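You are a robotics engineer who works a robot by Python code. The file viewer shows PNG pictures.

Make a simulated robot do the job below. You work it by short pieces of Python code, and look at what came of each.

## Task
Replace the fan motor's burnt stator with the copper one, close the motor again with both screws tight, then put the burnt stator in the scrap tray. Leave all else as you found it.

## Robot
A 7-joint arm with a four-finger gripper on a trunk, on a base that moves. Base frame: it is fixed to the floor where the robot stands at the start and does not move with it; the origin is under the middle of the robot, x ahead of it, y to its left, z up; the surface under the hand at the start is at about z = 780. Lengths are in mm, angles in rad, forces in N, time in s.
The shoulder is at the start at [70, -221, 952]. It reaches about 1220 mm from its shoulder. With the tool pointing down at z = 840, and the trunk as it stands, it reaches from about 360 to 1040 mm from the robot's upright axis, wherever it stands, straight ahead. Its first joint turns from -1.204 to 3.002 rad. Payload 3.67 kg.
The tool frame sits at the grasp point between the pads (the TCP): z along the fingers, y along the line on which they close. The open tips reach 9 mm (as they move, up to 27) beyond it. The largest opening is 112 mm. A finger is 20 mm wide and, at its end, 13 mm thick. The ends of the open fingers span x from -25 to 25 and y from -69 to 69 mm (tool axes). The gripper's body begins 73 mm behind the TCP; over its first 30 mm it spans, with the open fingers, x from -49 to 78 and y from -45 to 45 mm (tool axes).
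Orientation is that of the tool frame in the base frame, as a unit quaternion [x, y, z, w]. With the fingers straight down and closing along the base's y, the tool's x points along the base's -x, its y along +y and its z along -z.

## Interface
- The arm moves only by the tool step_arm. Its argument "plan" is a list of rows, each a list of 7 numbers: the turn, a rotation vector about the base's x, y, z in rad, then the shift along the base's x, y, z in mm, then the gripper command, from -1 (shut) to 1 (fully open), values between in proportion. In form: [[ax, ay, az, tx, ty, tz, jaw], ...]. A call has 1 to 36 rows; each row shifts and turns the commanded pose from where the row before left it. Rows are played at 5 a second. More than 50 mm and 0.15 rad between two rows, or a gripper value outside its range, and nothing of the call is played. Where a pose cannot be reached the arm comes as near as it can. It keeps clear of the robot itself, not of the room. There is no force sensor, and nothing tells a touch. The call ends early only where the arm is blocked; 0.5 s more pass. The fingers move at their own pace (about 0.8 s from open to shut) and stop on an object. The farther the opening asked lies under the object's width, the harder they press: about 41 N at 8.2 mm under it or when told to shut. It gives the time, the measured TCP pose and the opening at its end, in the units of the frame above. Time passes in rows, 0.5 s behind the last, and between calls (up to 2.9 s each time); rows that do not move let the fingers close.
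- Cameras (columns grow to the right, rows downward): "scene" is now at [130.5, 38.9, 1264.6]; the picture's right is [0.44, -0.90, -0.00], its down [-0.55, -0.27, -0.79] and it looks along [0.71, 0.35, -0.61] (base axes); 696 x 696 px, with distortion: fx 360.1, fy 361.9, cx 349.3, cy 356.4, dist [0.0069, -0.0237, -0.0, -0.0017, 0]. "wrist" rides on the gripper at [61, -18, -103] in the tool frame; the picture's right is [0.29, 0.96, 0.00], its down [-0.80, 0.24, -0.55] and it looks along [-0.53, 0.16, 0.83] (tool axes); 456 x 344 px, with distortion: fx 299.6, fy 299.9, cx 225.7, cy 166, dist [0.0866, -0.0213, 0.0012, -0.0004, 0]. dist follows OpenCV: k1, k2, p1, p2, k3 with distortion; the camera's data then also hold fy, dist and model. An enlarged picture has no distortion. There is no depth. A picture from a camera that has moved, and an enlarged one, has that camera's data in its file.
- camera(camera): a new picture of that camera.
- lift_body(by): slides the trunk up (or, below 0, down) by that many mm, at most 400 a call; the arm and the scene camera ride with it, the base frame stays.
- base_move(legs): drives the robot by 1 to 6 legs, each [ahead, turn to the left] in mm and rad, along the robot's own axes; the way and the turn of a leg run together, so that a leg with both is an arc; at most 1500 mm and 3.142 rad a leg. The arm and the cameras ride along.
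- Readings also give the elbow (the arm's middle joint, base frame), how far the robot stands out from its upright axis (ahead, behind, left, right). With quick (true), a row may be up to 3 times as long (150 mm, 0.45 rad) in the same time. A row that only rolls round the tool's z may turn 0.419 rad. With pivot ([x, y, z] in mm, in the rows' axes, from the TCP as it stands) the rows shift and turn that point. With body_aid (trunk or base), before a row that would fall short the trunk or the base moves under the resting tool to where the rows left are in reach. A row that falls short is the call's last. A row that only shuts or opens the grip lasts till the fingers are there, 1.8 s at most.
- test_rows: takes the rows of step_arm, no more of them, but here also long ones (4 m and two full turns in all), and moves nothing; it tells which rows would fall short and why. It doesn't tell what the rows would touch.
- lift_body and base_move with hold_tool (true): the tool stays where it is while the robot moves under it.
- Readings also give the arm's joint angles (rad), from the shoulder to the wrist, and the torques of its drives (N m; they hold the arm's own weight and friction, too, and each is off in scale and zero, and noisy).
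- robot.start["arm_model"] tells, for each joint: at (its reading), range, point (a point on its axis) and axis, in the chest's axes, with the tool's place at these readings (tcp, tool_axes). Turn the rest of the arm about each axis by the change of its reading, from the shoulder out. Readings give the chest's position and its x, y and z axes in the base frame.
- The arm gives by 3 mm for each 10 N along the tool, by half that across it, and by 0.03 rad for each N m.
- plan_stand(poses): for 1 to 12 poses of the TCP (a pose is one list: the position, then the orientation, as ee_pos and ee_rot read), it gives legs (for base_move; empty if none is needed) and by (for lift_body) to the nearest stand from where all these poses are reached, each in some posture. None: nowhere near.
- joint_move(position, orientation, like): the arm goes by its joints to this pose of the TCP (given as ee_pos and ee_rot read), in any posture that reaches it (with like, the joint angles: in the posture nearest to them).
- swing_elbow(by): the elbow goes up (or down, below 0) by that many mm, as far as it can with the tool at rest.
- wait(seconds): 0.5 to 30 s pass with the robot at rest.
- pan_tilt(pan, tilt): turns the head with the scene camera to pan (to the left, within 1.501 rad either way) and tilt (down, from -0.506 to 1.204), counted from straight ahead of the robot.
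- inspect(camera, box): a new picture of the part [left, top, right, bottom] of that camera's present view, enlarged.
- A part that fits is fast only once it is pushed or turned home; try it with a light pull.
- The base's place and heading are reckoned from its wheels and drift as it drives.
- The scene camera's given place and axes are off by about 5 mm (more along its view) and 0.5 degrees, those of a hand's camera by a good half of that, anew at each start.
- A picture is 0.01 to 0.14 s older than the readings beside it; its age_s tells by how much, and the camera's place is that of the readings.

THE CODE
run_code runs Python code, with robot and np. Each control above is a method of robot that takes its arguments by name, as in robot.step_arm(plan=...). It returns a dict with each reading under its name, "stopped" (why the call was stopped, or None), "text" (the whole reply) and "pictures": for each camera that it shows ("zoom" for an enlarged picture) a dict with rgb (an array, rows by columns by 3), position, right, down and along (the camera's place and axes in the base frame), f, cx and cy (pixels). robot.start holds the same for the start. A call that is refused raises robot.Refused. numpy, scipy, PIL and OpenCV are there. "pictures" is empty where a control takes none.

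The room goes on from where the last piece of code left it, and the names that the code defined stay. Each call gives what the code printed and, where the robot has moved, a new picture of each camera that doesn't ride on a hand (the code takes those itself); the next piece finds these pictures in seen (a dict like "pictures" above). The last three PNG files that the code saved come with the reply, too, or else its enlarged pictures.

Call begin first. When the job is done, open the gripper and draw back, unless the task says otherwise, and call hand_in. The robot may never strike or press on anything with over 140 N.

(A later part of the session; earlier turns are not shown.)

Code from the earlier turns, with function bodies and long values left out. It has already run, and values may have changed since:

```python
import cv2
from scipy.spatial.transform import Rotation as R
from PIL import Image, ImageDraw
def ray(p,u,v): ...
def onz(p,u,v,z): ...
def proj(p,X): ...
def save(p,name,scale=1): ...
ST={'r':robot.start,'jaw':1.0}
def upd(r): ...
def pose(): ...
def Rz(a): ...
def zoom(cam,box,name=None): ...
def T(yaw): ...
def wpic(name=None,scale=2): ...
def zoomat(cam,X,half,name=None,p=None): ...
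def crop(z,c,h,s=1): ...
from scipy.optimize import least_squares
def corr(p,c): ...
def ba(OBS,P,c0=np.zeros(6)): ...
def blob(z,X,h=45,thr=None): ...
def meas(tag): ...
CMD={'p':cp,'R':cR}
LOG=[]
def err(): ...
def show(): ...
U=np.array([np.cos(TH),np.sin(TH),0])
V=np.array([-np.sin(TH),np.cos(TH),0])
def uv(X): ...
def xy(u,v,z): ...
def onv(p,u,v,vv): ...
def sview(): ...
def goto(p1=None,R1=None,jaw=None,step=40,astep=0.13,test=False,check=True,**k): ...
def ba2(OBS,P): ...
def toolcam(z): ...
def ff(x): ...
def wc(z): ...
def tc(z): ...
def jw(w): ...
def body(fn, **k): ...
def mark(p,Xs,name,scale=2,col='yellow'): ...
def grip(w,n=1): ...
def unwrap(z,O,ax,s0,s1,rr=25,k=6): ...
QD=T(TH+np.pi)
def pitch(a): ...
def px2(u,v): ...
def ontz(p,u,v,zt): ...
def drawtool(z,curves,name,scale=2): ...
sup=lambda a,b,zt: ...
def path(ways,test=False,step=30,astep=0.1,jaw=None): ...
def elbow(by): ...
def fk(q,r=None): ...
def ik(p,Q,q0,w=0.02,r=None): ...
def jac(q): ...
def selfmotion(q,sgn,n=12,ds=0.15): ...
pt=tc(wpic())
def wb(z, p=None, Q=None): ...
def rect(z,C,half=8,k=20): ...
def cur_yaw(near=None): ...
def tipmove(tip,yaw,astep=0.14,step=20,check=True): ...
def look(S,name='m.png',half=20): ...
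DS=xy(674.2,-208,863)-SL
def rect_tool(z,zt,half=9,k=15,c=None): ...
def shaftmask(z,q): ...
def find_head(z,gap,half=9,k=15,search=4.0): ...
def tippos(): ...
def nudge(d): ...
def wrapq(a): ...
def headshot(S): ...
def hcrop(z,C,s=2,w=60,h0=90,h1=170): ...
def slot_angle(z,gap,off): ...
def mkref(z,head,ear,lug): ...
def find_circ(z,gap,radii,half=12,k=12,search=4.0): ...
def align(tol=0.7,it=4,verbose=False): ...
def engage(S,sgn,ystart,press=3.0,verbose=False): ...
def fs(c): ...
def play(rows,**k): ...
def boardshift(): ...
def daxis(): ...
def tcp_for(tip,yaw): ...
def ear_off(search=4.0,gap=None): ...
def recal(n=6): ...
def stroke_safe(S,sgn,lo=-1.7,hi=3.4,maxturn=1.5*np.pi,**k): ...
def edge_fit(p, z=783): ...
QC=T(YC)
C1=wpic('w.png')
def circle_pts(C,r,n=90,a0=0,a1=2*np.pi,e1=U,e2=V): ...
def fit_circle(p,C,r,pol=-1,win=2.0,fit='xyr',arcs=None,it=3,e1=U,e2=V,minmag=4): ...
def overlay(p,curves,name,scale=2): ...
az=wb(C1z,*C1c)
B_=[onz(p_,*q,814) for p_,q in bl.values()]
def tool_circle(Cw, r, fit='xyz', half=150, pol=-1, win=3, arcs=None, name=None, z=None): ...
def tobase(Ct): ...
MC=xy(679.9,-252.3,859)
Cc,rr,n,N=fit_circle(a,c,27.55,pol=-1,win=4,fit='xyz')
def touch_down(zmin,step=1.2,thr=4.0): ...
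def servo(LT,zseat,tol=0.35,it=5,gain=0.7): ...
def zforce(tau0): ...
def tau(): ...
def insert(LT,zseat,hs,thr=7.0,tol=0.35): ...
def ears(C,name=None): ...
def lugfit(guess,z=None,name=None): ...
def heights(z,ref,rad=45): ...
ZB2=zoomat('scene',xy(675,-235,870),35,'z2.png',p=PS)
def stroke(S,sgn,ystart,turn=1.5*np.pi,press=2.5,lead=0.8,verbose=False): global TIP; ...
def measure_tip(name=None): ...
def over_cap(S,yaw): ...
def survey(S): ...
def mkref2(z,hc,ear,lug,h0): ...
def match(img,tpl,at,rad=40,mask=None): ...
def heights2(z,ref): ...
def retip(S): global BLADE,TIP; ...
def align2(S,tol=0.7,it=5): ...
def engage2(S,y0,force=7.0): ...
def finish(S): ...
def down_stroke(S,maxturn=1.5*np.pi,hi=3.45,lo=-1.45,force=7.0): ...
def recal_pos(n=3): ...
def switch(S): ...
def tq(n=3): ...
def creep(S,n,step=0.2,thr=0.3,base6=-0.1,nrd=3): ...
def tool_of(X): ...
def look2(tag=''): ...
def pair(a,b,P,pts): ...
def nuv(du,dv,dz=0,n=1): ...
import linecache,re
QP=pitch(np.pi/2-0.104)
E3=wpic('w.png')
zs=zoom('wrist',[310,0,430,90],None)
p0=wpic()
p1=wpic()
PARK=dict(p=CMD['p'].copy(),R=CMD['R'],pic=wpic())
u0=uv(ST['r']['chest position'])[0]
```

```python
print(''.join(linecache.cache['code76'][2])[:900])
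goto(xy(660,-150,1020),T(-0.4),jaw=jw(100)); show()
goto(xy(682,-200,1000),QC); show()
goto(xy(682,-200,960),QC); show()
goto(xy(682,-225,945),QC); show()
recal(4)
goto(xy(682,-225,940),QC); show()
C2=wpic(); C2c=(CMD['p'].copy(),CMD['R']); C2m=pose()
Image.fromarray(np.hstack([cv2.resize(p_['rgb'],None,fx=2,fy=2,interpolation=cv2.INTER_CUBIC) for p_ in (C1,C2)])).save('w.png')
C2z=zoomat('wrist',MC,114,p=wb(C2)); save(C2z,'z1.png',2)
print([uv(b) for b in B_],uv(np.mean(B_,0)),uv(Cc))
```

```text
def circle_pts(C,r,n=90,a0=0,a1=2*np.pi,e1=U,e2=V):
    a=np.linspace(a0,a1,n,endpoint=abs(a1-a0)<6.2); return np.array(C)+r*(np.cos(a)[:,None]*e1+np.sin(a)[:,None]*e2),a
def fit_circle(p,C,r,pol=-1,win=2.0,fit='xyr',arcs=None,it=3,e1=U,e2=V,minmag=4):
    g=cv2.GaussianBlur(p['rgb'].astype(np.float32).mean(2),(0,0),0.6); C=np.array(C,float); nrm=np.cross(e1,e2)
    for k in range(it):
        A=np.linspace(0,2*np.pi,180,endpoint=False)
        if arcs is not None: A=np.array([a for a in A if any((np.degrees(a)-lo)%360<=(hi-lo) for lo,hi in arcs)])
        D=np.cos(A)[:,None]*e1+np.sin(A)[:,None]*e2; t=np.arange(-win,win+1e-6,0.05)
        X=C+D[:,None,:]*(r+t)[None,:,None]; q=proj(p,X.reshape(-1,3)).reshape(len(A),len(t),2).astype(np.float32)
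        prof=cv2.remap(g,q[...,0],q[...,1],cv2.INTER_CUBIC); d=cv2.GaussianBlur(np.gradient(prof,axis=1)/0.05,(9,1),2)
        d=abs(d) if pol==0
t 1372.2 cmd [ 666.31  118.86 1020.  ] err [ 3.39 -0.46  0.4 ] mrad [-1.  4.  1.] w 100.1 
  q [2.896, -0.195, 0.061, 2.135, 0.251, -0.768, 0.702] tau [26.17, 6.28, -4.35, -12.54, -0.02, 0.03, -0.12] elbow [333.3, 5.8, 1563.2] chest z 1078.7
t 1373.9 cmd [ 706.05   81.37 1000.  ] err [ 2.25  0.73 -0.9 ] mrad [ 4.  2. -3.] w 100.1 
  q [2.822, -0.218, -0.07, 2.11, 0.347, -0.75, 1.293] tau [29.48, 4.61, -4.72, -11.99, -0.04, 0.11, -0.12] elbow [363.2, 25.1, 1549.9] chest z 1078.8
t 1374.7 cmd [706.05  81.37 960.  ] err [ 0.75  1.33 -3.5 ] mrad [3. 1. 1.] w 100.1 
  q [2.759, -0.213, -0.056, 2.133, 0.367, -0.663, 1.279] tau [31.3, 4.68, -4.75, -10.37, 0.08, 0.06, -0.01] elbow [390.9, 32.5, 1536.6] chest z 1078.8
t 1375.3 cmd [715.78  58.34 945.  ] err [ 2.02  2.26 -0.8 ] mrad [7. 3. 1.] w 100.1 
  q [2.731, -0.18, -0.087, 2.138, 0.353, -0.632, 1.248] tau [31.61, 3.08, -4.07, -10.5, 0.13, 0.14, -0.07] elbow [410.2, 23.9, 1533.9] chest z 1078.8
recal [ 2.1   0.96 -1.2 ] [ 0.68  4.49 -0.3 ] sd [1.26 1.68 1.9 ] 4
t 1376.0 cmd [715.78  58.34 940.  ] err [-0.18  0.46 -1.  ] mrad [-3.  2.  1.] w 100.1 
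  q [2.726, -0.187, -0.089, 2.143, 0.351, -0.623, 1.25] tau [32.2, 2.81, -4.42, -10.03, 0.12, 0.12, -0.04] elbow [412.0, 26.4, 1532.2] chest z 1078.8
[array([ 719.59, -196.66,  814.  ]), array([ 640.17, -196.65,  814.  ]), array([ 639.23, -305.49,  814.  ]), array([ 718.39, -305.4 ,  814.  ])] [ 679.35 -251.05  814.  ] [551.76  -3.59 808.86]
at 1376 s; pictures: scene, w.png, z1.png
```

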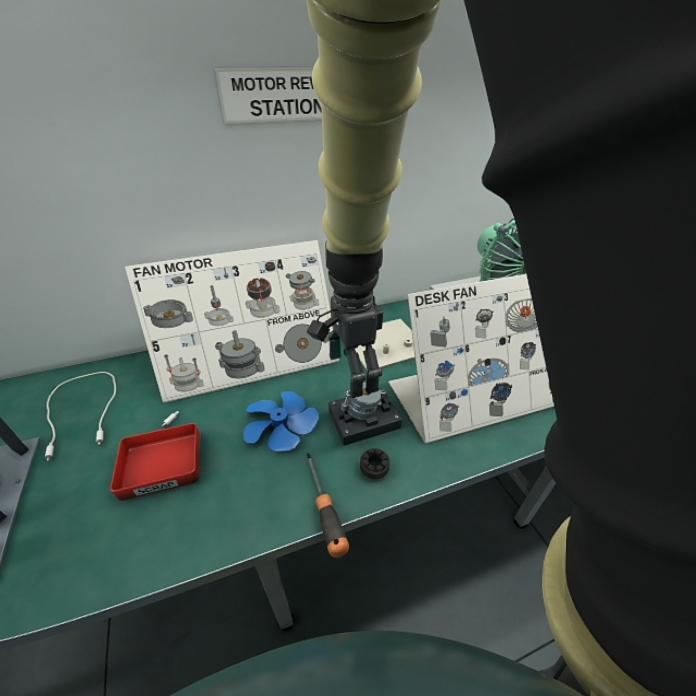

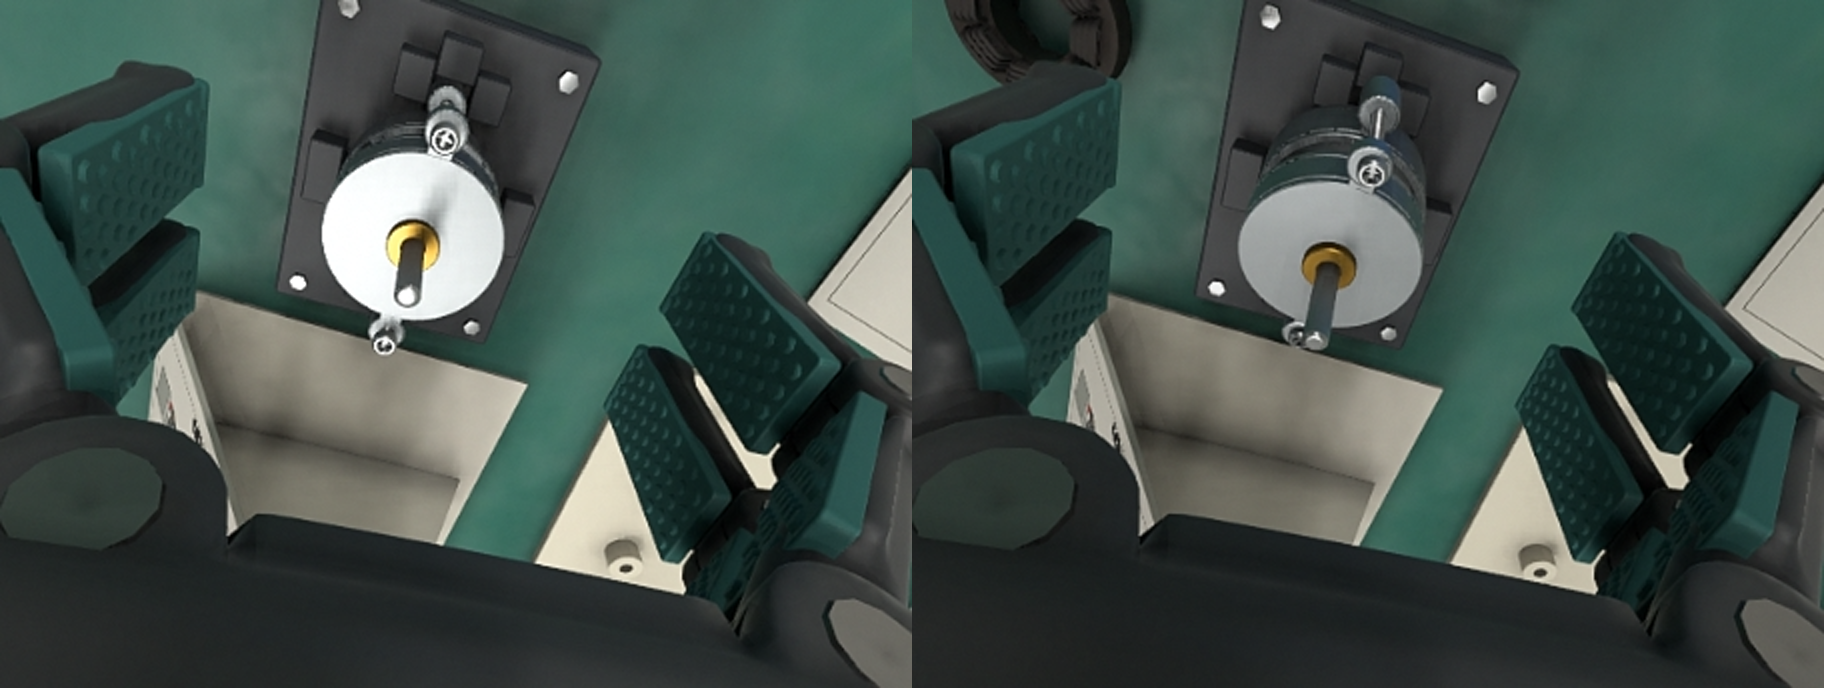

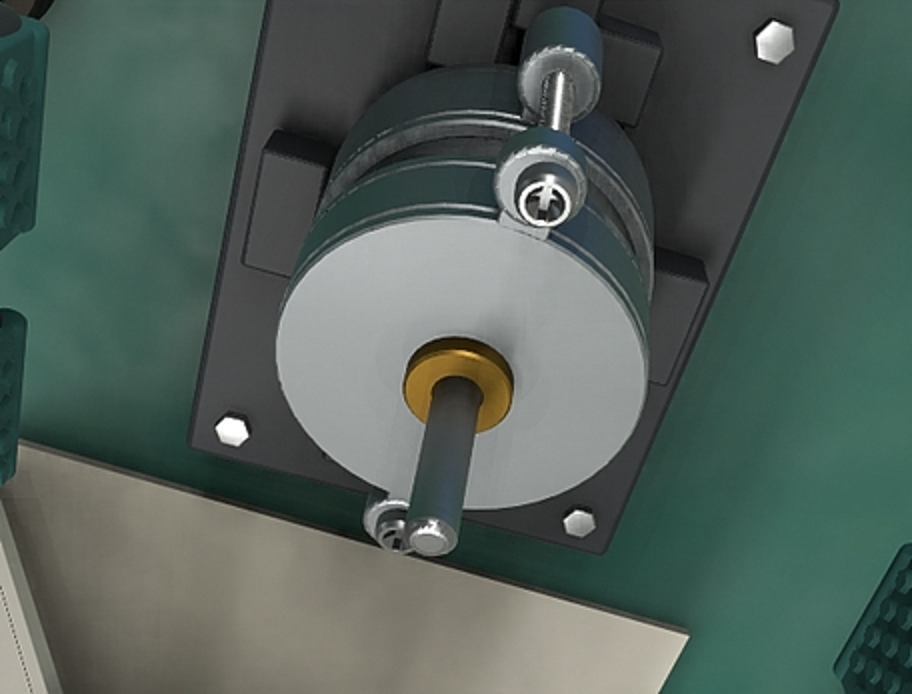

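```python
a2=wb(C2,*C2c); az2=wb(C2z,*C2c)
B2=[onz(p_,*q,814) for p_,q in [(az2,px2(774,42)),(a2,px2(1270-912,17)),(az2,px2(232,430)),(az2,px2(579,522))]]
print([uv(b) for b in B2],uv(np.mean(B2,0)),[np.linalg.norm(B2[i]-B2[(i+1)%4]) for i in range(4)])
def edge_pts(p,C,r,e1,e2,win=2.0,pol=-1,minmag=4):
    g=cv2.GaussianBlur(p['rgb'].astype(np.float32).mean(2),(0,0),0.6)
    A=np.linspace(0,2*np.pi,120,endpoint=False); D=np.cos(A)[:,None]*e1+np.sin(A)[:,None]*e2; t=np.arange(-win,win+1e-6,0.05)
    X=C+D[:,None,:]*(r+t)[None,:,None]; q=proj(p,X.reshape(-1,3)).reshape(len(A),len(t),2).astype(np.float32)
    prof=cv2.remap(g,q[...,0],q[...,1],cv2.INTER_CUBIC); d=cv2.GaussianBlur(np.gradient(prof,axis=1)/0.05,(9,1),2)*pol
    j=d.argmax(1); mag=d.max(1); H,W=g.shape; qq=q[np.arange(len(A)),j]
    ok=(mag>minmag)&(j>0)&(j<len(t)-1)&(qq[:,0]>2)&(qq[:,0]<W-3)&(qq[:,1]>2)&(qq[:,1]<H-3); return qq[ok]
MP=dict(shaft=[0,0,35.0],hL=[0,37.9,4.5],hR=[0,-37.9,4.5],lugL=[0,37.9,-31])
RUV=R.from_matrix(np.stack([U,V,[0,0,1.]],1))
def fit_motor(p,pts,C0,Q0,it=3,MP=MP,free=None):
    C=np.array(C0,float); Q=Q0; o=np.array(p['position'])
    for k in range(it+1):
        M=Q.as_matrix(); qq=edge_pts(p,C,30.1,M[:,0],M[:,1],win=[3,1.5,0.8,0.8][min(k-1,3)]) if k>0 else []
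        rays=np.array([ray(p,*x)[1] for x in qq])
        def f(x):
            c=C+x[:3]; q=R.from_rotvec(x[3:]/50)*Q; n=q.apply([0,0,1.]); res=[]
            for key,px in pts.items():
                X=c+q.apply(MP[key]); d=ray(p,*px)[1]; w=X-o; res+=list(3*(w-d*(w@d)))
            if len(rays):
                P_=o+rays*(((c-o)@n)/(rays@n))[:,None]; res+=list(np.linalg.norm(P_-c,axis=1)-30.1)
            return np.r_[res,1e-3*x]
        s=least_squares(f,np.zeros(6),loss='cauchy' if k>0 else 'linear',f_scale=0.4); C=C+s.x[:3]; Q=R.from_rotvec(s.x[3:]/50)*Q
    return C,Q,s.fun[:3*len(pts)].reshape(-1,3)/3
def draw_motor(p,C,Q,name):
    M=Q.as_matrix(); overlay(p,[circle_pts(C,30.1,e1=M[:,0],e2=M[:,1])[0],circle_pts(C+Q.apply([0,0,-51]),30.1,e1=M[:,0],e2=M[:,1])[0]]+[[C+Q.apply(v)] for v in MP.values()],name)
Cm,Qm,res=fit_motor(az2,dict(shaft=px2(431,540),hL=px2(545,205),lugL=px2(560,82)),xy(683,-256,862),R.from_rotvec(0.25*U)*RUV)
print(uv(Cm),np.degrees((RUV.inv()*Qm).as_rotvec()),res); draw_motor(az2,Cm,Qm,'z1.png')
# the same on the old, seated picture
C0_,Q0_,res=fit_motor(az,dict(shaft=px2(422,461),hL=px2(499,149),hR=px2(376,560)),xy(679,-251,861),RUV,MP=dict(MP,hL=[0,37.9,8.5],hR=[0,-37.9,8.5]))
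print('old',uv(C0_),np.degrees((RUV.inv()*Q0_).as_rotvec()),res)
```

```text
[array([ 723.07, -199.57,  814.  ]), array([ 643.89, -198.49,  814.  ]), array([ 642.43, -307.16,  814.  ]), array([ 721.64, -308.28,  814.  ])] [ 682.76 -253.38  814.  ] [np.float64(79.1898154311573), np.float64(108.67998789125544), np.float64(79.21229392083326), np.float64(108.72773326055159)]
[ 682.1  -254.65  865.81] [12.53  0.69 -4.92] [[ 0.11  1.03 -0.57]
 [ 0.01  0.18 -0.04]
 [-0.03 -0.63  0.1 ]]
old [ 679.2  -251.48  859.68] [ 0.28  0.03 -0.14] [[-0.   -0.01  0.  ]
 [ 0.    0.27 -0.06]
 [ 0.47 -0.03  0.18]]
at 1376 s; pictures: z1.png
```

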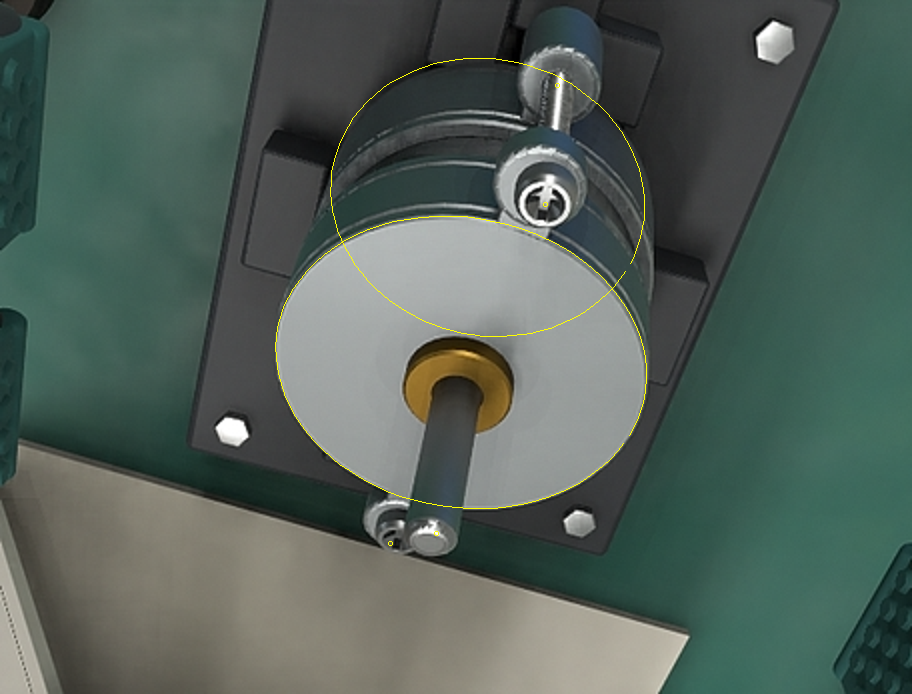

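```python
NEST=np.r_[np.mean(B2,0)[:2]+(C0_-np.mean(B_,0))[:2],859.7]; QN=Rz(np.radians(-0.75))*RUV; print(uv(NEST))
QGm=R.from_rotvec(np.radians(6)*U)*Rz(np.radians(-4.5))*QC
Pg=Cm+Qm.apply([0,0,-4.0]); print(uv(Pg))
goto(Pg+[0,0,70]-V*5,QGm,jaw=jw(82)); goto(Pg+[0,0,30]-V*2,step=12); show()
def motor_now(name='z1.png',half=150):
    Ct=CMD['R'].inv().apply(Cm-CMD['p']); z=zoomat('wrist',Ct,half,p=pt); return z
z=motor_now(); draw_motor(wb(z),Cm,Qm,'z1.png')
PS=robot.camera(camera='scene')['pictures']['scene']; zoomat('scene',Cm+[0,0,60],90,'m.png',p=PS)
```

```text
[ 682.61 -253.8   859.7 ]
[ 682.09 -253.79  861.91]
t 1378.7 cmd [727.85  30.02 891.91] err [ 0.05 -1.92  1.59] mrad [ 1. -5. -2.] w 81.9 
  q [2.644, -0.035, -0.115, 2.157, 0.377, -0.531, 1.213] tau [34.07, -1.36, -2.71, -9.77, 0.04, -0.02, -0.12] elbow [478.6, -33.7, 1516.7] chest z 1078.8
at 1379 s; pictures: scene, z1.png, m.png
```

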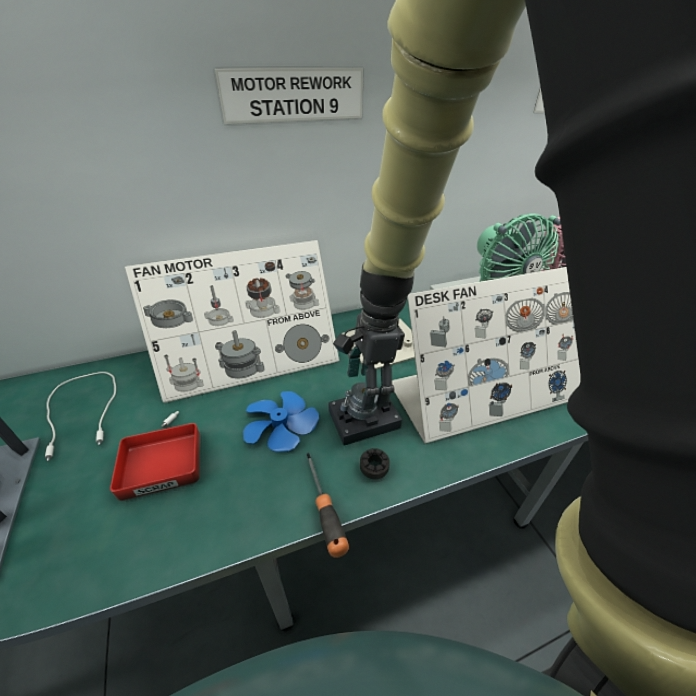

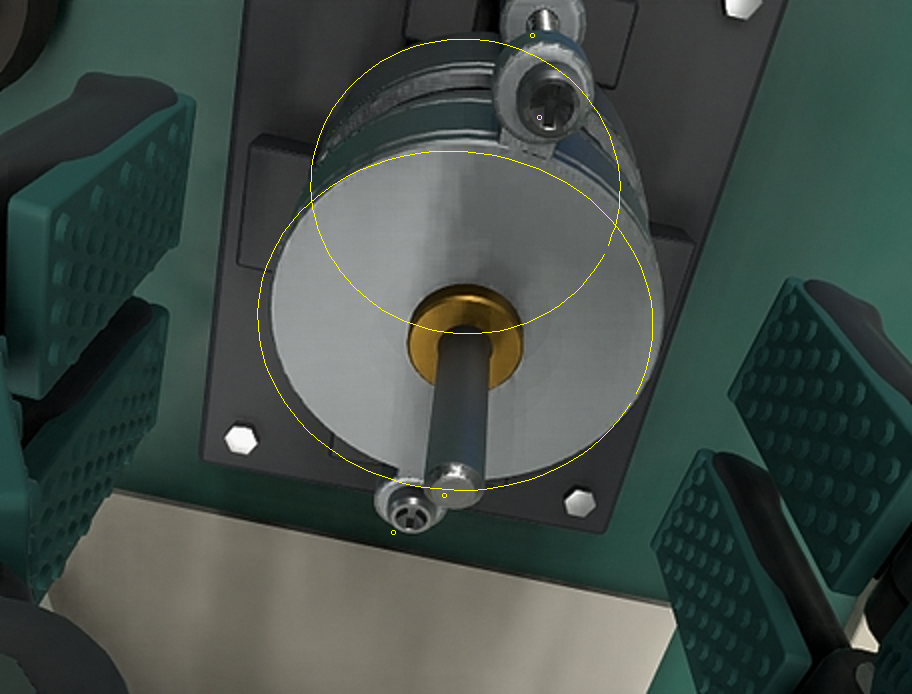

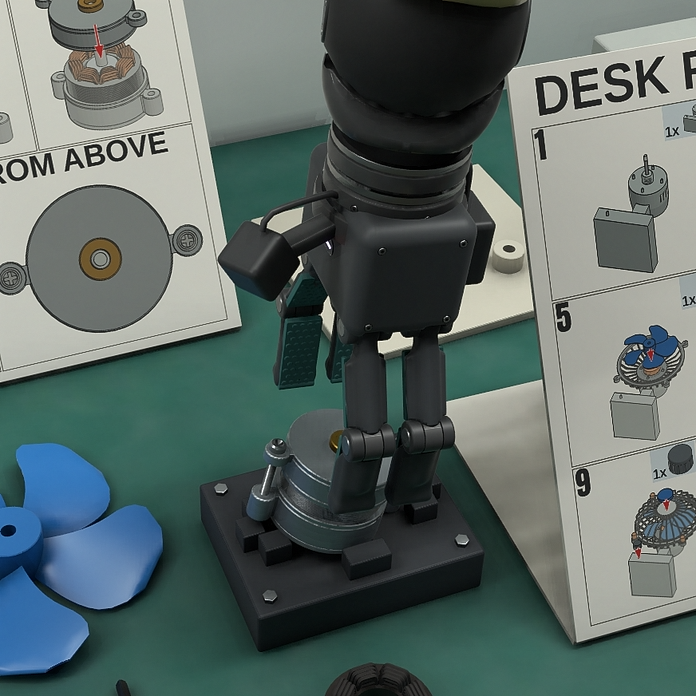

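```python
Cm2,Qm2,res=fit_motor(wb(z),dict(shaft=px2(455,487),hL=px2(550,106),hR=px2(409,514),lugL=px2(543,20)),Cm,Qm)
print(uv(Cm2),np.degrees((RUV.inv()*Qm2).as_rotvec()),res)
Cm,Qm=Cm2,Qm2; Pg=Cm+Qm.apply([0,0,-4.0])
goto(Pg+[0,0,12]-V*1,step=6); goto(Pg,step=4); show()
z=motor_now(half=190); draw_motor(wb(z),Cm,Qm,'z1.png'); zoomat('scene',Cm+[0,0,10],50,'m.png',p=PS)
```

```text
[ 683.62 -253.03  864.49] [13.06  1.12 -4.42] [[ 0.39  0.65 -0.17]
 [ 0.12  0.06  0.01]
 [ 0.19 -1.24  0.7 ]
 [-0.02 -0.61 -0.01]]
t 1381.1 cmd [727.8   33.97 860.59] err [-0.3  -1.37  1.91] mrad [ 1. -5. -2.] w 81.9 
  q [2.588, -0.023, -0.101, 2.155, 0.389, -0.473, 1.203] tau [35.2, -1.43, -2.01, -8.6, 0.04, 0.03, -0.08] elbow [502.8, -29.8, 1501.1] chest z 1078.8
at 1381 s; pictures: scene, z1.png, m.png
```

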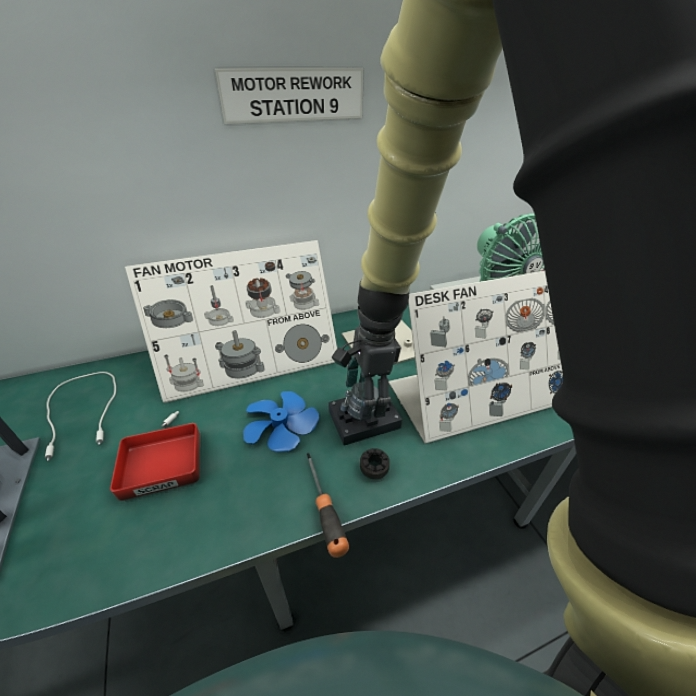

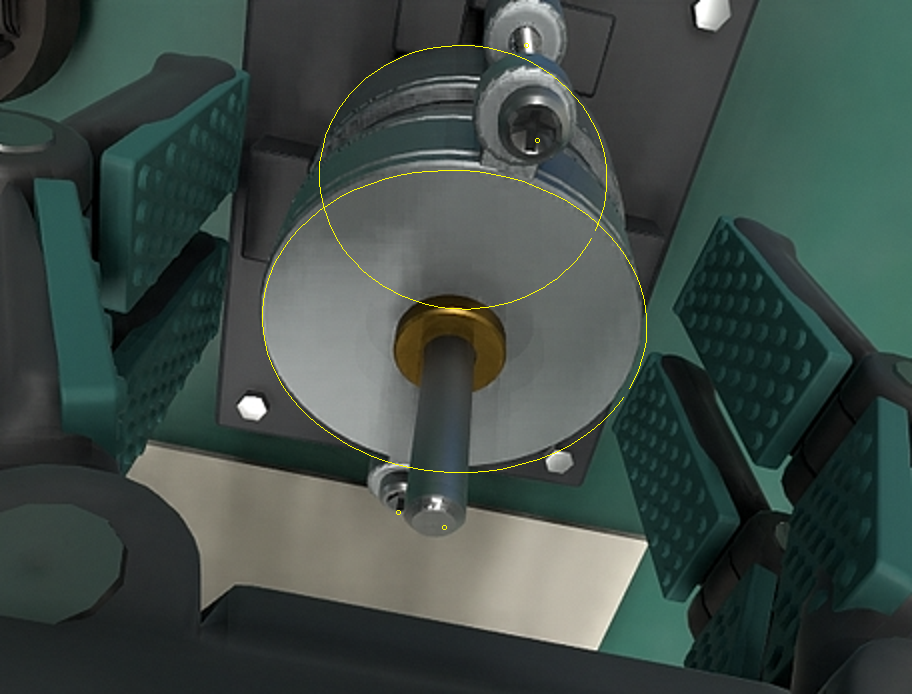

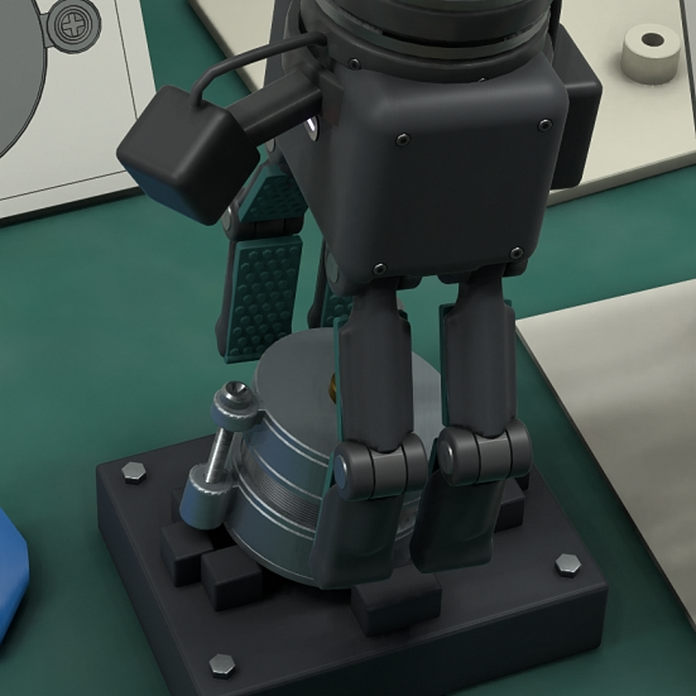

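```python
t0=tau()
print(grip(68),grip(60),grip(50)); show(); print('f',zforce(t0))
zs=[zoomat('scene',Cm+[0,0,-10],36,None,p=PS)['rgb']]
for dz in (3,3,4):
    goto(CMD['p']+[0,0,dz],step=1.5,check=False); print(err(),'f',zforce(t0),ST['r']['gripper_width']); zs.append(zoomat('scene',Cm+[0,0,-10],36,None,p=PS)['rgb'])
Image.fromarray(np.hstack([cv2.resize(i,(450,450)) for i in zs])).save('m.png')
z=zoomat('wrist',[0,0,0],190,p=pt); drawtool(tc(z),[[[0,0,0]]],'z1.png')
```

```text
67.9 59.7 59.7
t 1382.9 cmd [727.8   33.97 860.59] err [ 0.1  -1.57  1.91] mrad [-1. -4. -0.] w 59.7 
  q [2.588, -0.023, -0.099, 2.155, 0.389, -0.473, 1.203] tau [35.08, -2.6, -2.31, -8.77, 0.04, -0.07, -0.1] elbow [501.8, -30.3, 1502.0] chest z 1078.8
f 0.004854738933812112
(array([ 0.1 , -0.97,  0.41]), array([-1.14, -0.96, -0.03])) f -5.166400276770877 59.7
(array([ 0.3 , -0.87, -0.79]), array([-1.14, -0.96, -0.03])) f -6.808173874955616 59.7
(array([ 2.5 , -0.97,  0.41]), array([-1.14, -0.96, -0.03])) f -4.645968394361131 59.7
at 1385 s; pictures: scene, m.png, z1.png
```

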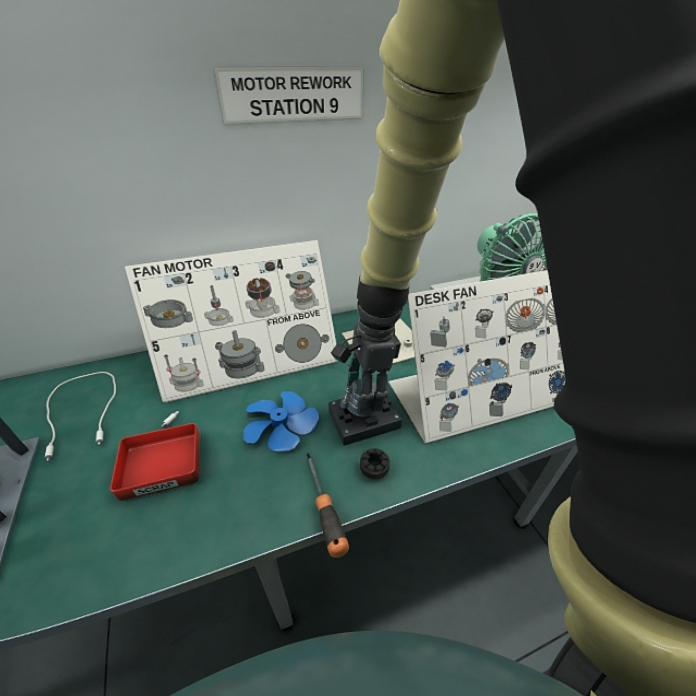

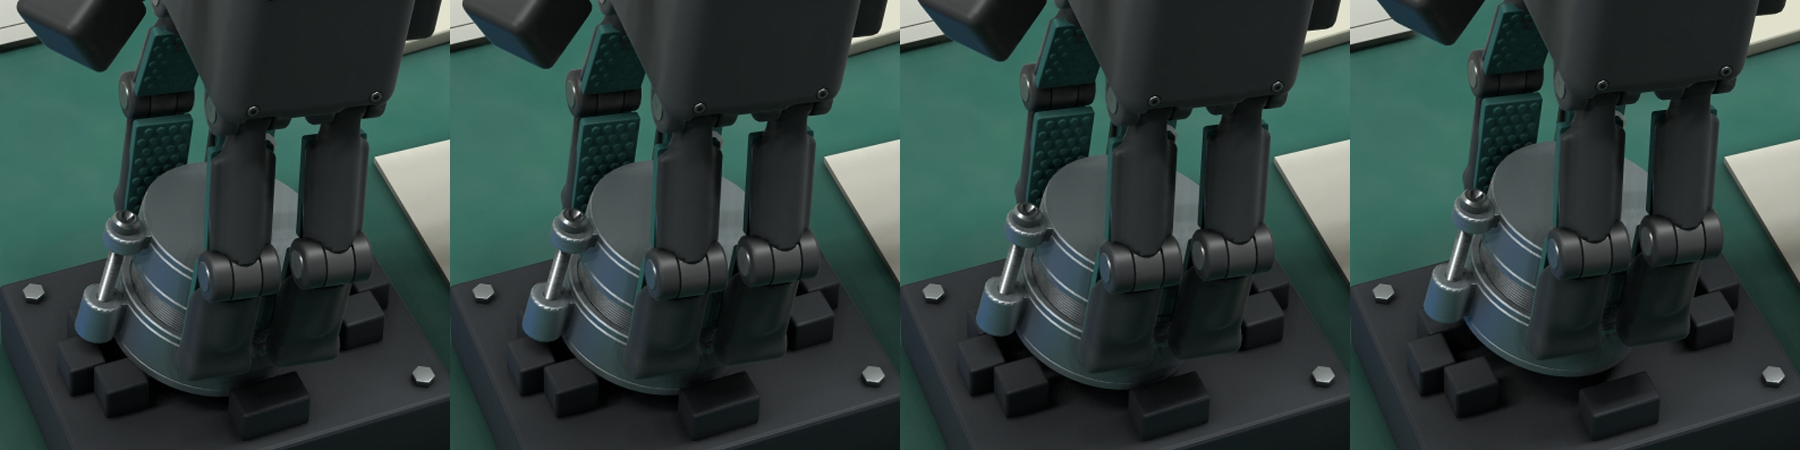

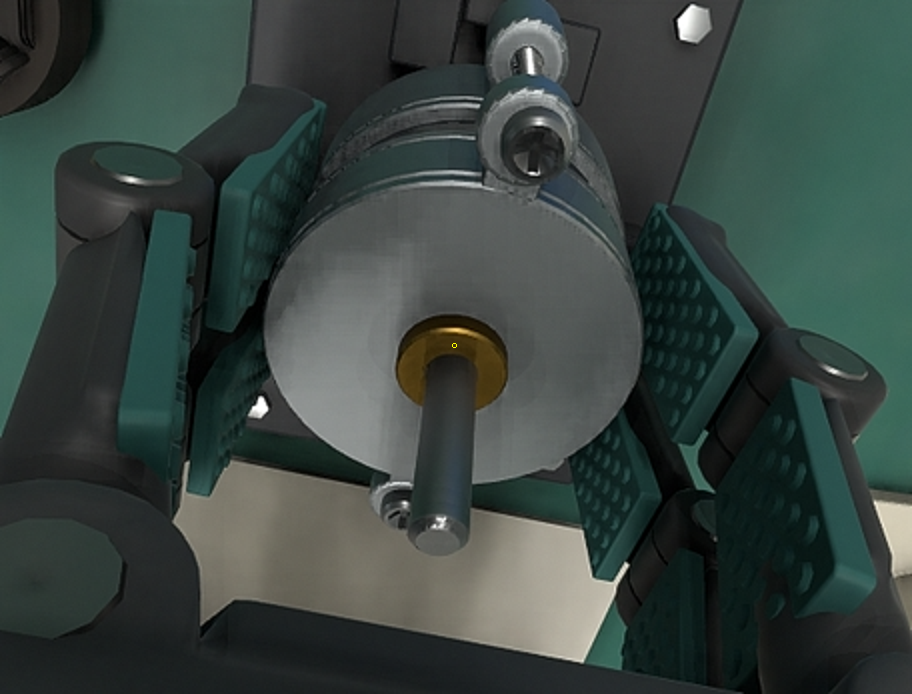

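```python
Ch,Qh,res=fit_motor(wb(z),dict(shaft=px2(437,538),hL=px2(537,155),hR=px2(397,516),lugL=px2(528,63)),Cm+[0,0,8],Qm)
print(uv(Ch),np.degrees((RUV.inv()*Qh).as_rotvec()),res)
HT=CMD['R'].inv().apply(Ch-CMD['p']); HR=CMD['R'].inv()*Qh; print(HT,np.degrees((R.from_rotvec([0,np.pi,0]).inv()*HR).as_rotvec()))
def put(C,Q=QN,**k):
    Rt=Q*HR.inv(); return goto(np.array(C)-Rt.apply(HT),Rt,**k)
goto(CMD['p']+[0,0,8],step=3,check=False)
put(NEST+[0,0,19],step=3,astep=0.04); show()
z=zoomat('wrist',[8,0,10],190,p=pt); overlay(wb(z),[circle_pts(NEST+[0,0,19],30.1)[0]]+[[b] for b in B2],'z1.png')
zn=zoomat('scene',NEST+[0,0,-15],32,'m.png',p=PS)
```

```text
[ 683.43 -253.05  872.9 ] [12.2   0.78 -5.52] [[ 0.06  0.91 -0.61]
 [-0.03  0.51 -0.05]
 [ 0.02 -1.16  0.82]
 [ 0.04  0.01  0.  ]]
[-0.69 -0.09 -2.4 ] [ 4.26  5.41 88.86]
t 1388.2 cmd [727.5   32.49 876.24] err [ 0.1  -1.09  2.76] mrad [-3. -4. -1.] w 59.7 
  q [2.615, -0.229, -0.129, 2.169, 0.34, -0.464, 1.244] tau [37.31, 4.14, -6.67, -9.6, -0.11, 0.16, -0.09] elbow [446.1, 59.7, 1498.0] chest z 1078.8
at 1388 s; pictures: scene, z1.png, m.png
```

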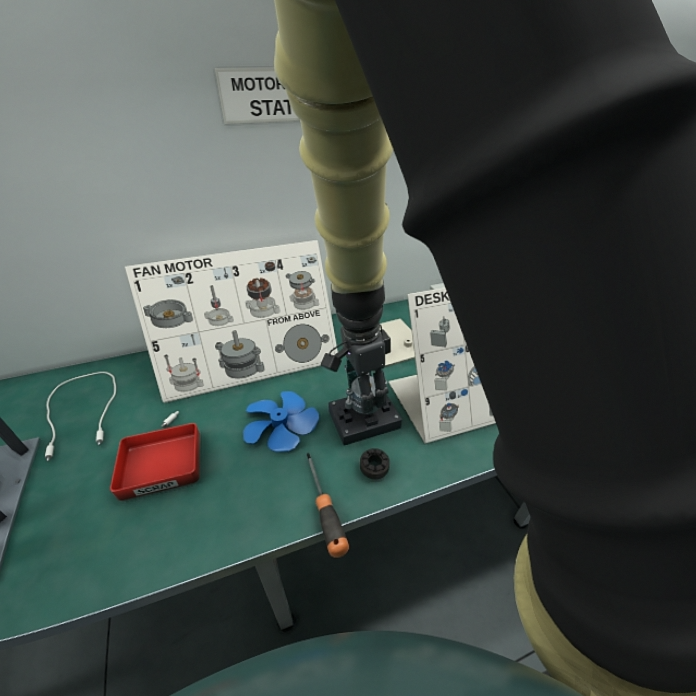

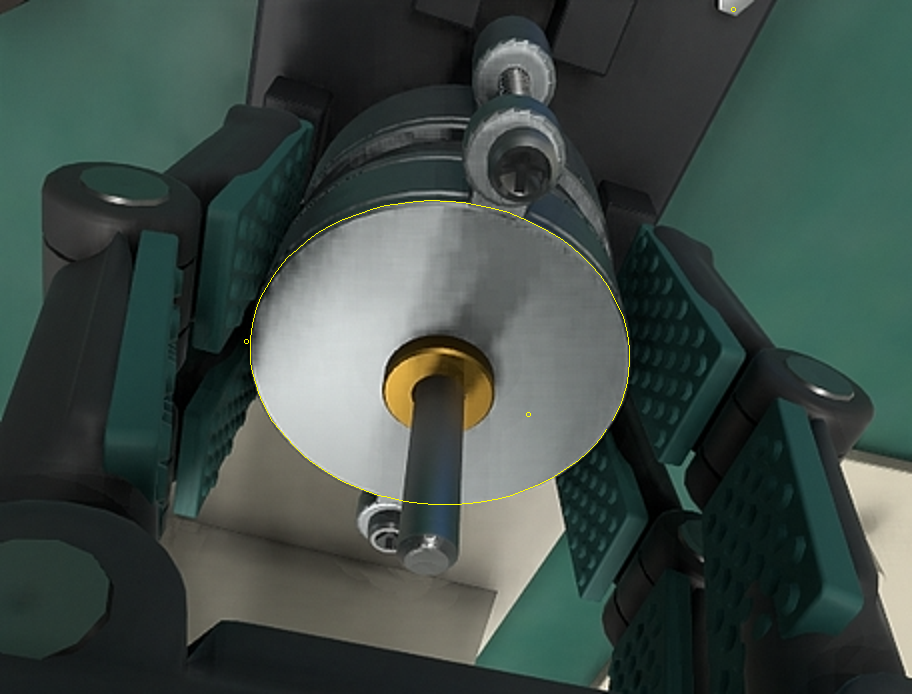

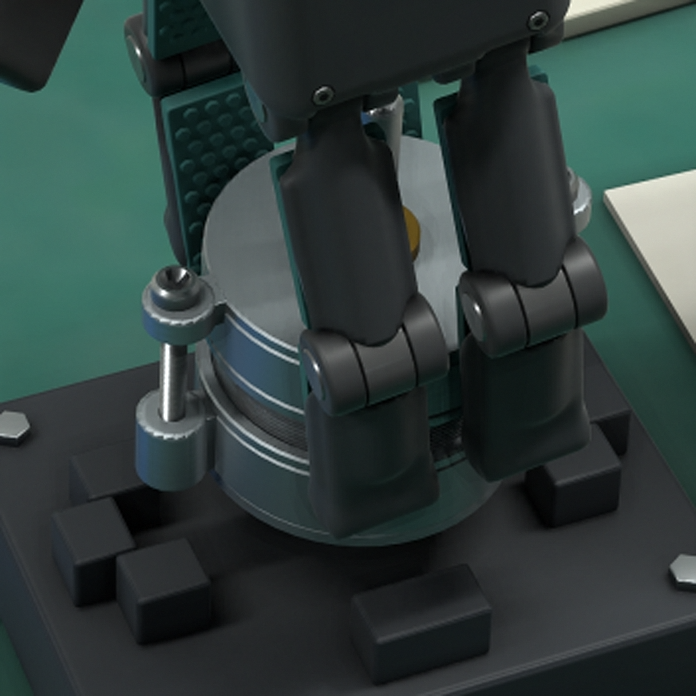

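```python
put(NEST+[0,0,13],step=2,check=False); show()
def warp_to(src,dst,X0):
    # map picture src into dst's view by the plane through X0 that faces the camera
    n=np.array(dst['along']); r_=np.array(dst['right']); d_=np.array(dst['down'])
    P=np.array([X0+a_*r_+b_*d_ for a_,b_ in [(-40,-40),(40,-40),(40,40),(-40,40)]])
    H=cv2.getPerspectiveTransform(proj(src,P).astype(np.float32),proj(dst,P).astype(np.float32))
    return cv2.warpPerspective(src['rgb'],H,dst['rgb'].shape[1::-1],flags=cv2.INTER_CUBIC)
def cmp_ref(zn,ref=ZB2,name='m.png'):
    w=warp_to(ref,zn,NEST+[0,0,-35]+DS); g0=cv2.cvtColor(w,cv2.COLOR_RGB2GRAY); g1=cv2.cvtColor(zn['rgb'],cv2.COLOR_RGB2GRAY)
    tpl=g1[555:650,95:230]; r=cv2.matchTemplate(g0,tpl,cv2.TM_CCOEFF_NORMED); _,s,_,l=cv2.minMaxLoc(r); sh=np.array([95,555])-np.array(l)
    w=cv2.warpAffine(w,np.float32([[1,0,sh[0]],[0,1,sh[1]]]),w.shape[1::-1]); print('shift',sh,s)
    Image.fromarray(np.hstack([w,zn['rgb'],(0.5*w+0.5*zn['rgb']).astype(np.uint8)])).save(name); return w
zn=zoomat('scene',NEST+[0,0,-15],32,None,p=PS); w_=cmp_ref(zn)
X=NEST+V*38+[0,0,-30]+DS; print([proj(zn,X+d)-proj(zn,X) for d in (U,V,[0,0,1])])
z=zoomat('wrist',[20,0,30],150,p=pt); overlay(wb(z),[[b] for b in B2],'z1.png')
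```

```text
t 1389.8 cmd [727.5   32.49 870.24] err [ 1.3  -1.49  2.26] mrad [-1. -4. -1.] w 59.7 
  q [2.601, -0.229, -0.126, 2.168, 0.346, -0.45, 1.244] tau [37.25, 3.96, -6.0, -9.24, -0.01, 0.16, -0.11] elbow [454.8, 62.1, 1493.7] chest z 1078.8
shift [ 1 -3] 0.9276822209358215
[array([-1.91, -3.73]), array([-4.93,  1.46]), array([-0.01, -3.54])]
at 1390 s; pictures: scene, z1.png
```

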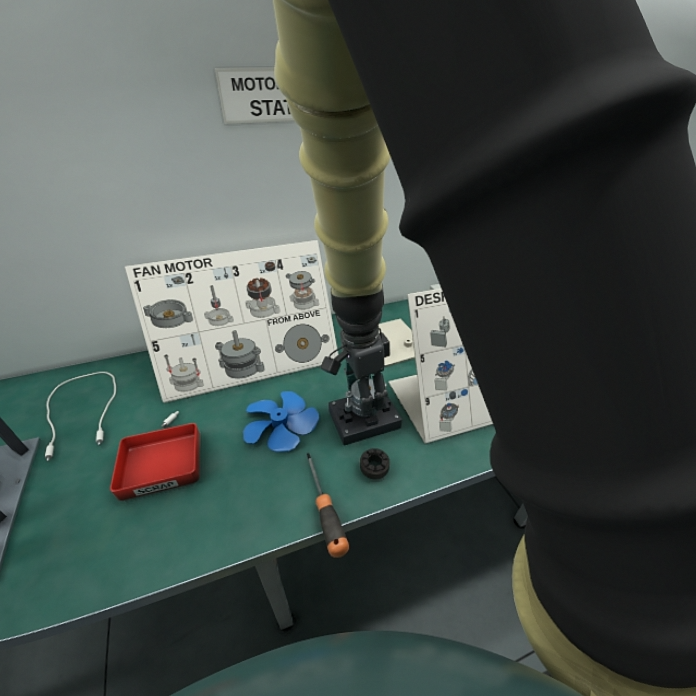

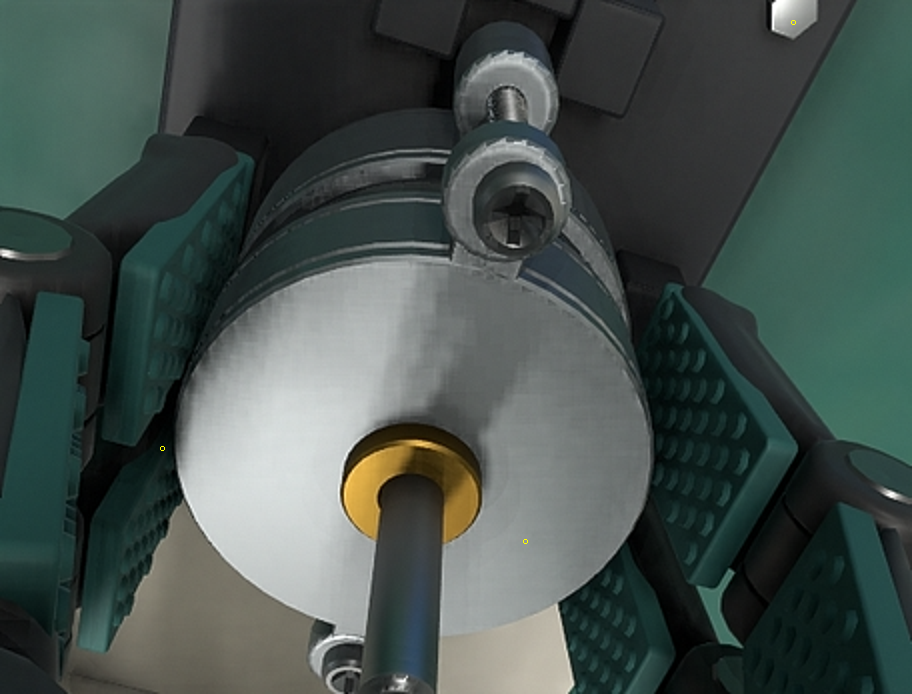

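```python
Image.fromarray(np.hstack([w_,zn['rgb']])).save('cmp.png')
```

```text
at 1390 s; pictures: cmp.png
```

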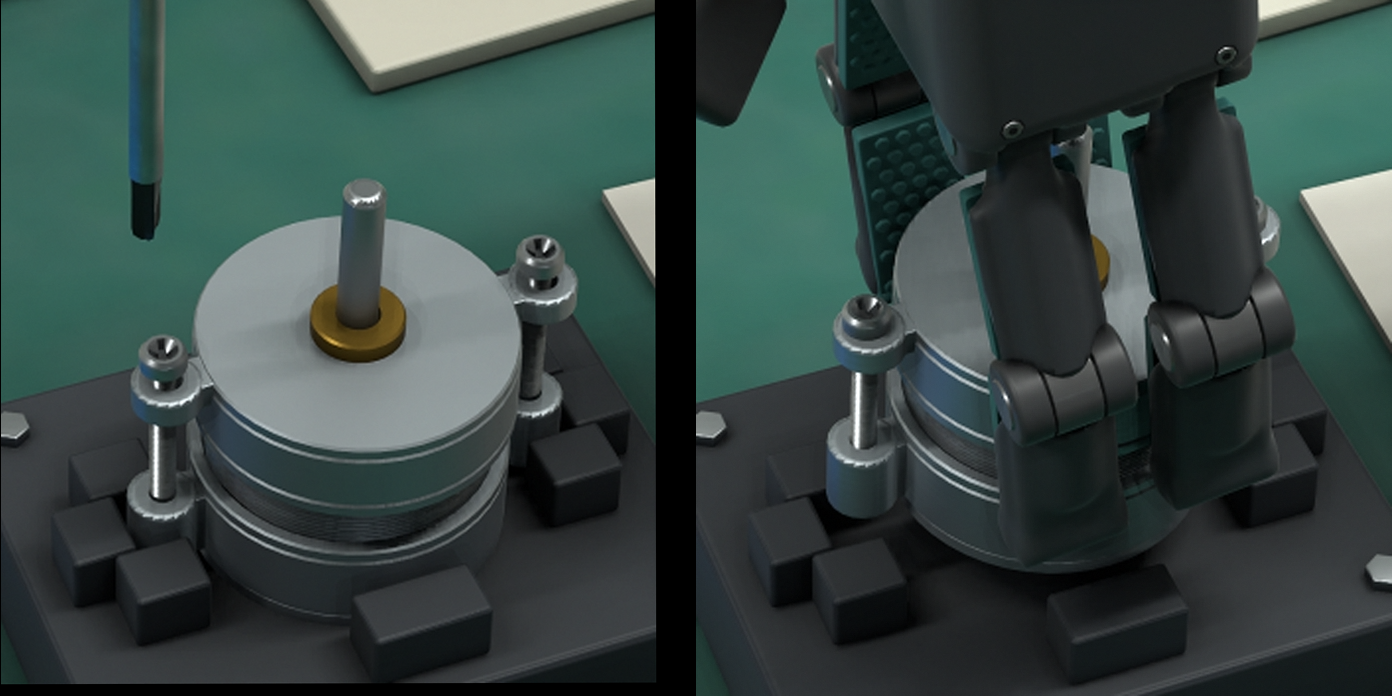

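```python
nudge(V*0.8); 
t1=np.mean([tau()]+[np.array(upd(robot.wait(seconds=0.5))['joint torques']) for _ in range(3)],0)
for i in range(12):
    nudge([0,0,-1.6]); f=zforce(t1); print(round(CMD['p'][2]-870.24+13,1),err(),round(f,1))
    if f>6: break
zn=zoomat('scene',NEST+[0,0,-15],32,None,p=PS); w_=cmp_ref(zn,name='x.png'); Image.fromarray(np.hstack([w_,zn['rgb']])).save('cmp.png')
```

```text
11.4 (array([1.81, 0.07, 1.36]), array([-0.65, -3.75, -1.36])) -0.6
9.8 (array([ 0.51, -1.13,  1.76]), array([-0.65, -3.75, -1.36])) -0.1
8.2 (array([-0.49, -0.53,  2.46]), array([-0.65, -3.75, -1.36])) -0.8
6.6 (array([ 1.51, -0.73,  2.56]), array([-3.42, -4.32, -1.41])) 3.7
5.0 (array([ 1.31, -0.53,  3.76]), array([-5.62, -7.65, -1.31])) 6.7
shift [ 1 -4] 0.9244164228439331
at 1394 s; pictures: scene, cmp.png
```

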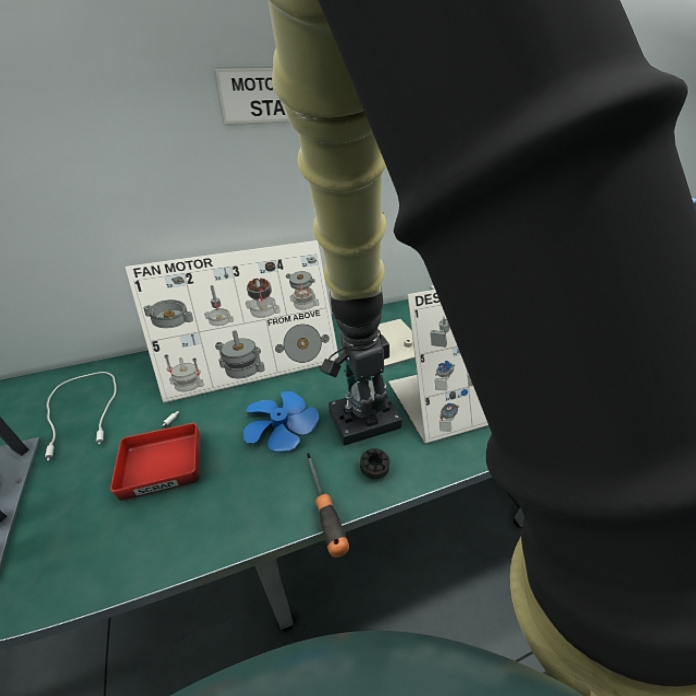

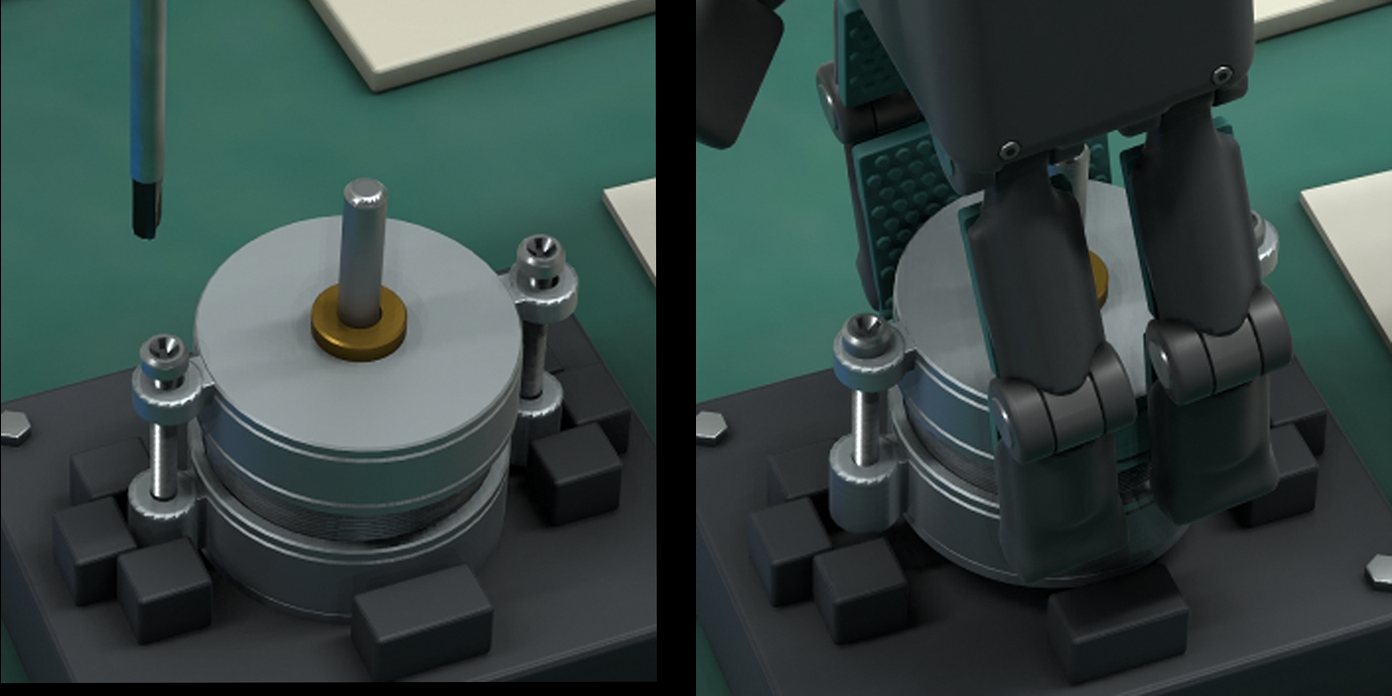

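```python
nudge([0,0,3.6]); nudge(V*1.5); 
for i in range(12):
    nudge([0,0,-1.6]); f=zforce(t1); print(round(CMD['p'][2]-870.24+13,1),err(),round(f,1))
    if f>6: break
zn=zoomat('scene',NEST+[0,0,-15],32,None,p=PS); w_=cmp_ref(zn,name='x.png'); Image.fromarray(np.hstack([w_,zn['rgb']])).save('cmp.png')
z=zoomat('wrist',[20,0,30],150,p=pt); overlay(wb(z),[[b] for b in B2],'z1.png')
```

```text
7.0 (array([ 1.39, -1.71,  1.66]), array([-3.32, -4.36, -3.08])) 3.4
5.4 (array([ 1.39, -1.61,  3.16]), array([-4.52, -5.99, -1.36])) 8.1
shift [ 2 -4] 0.9189292192459106
at 1396 s; pictures: scene, cmp.png, z1.png
```

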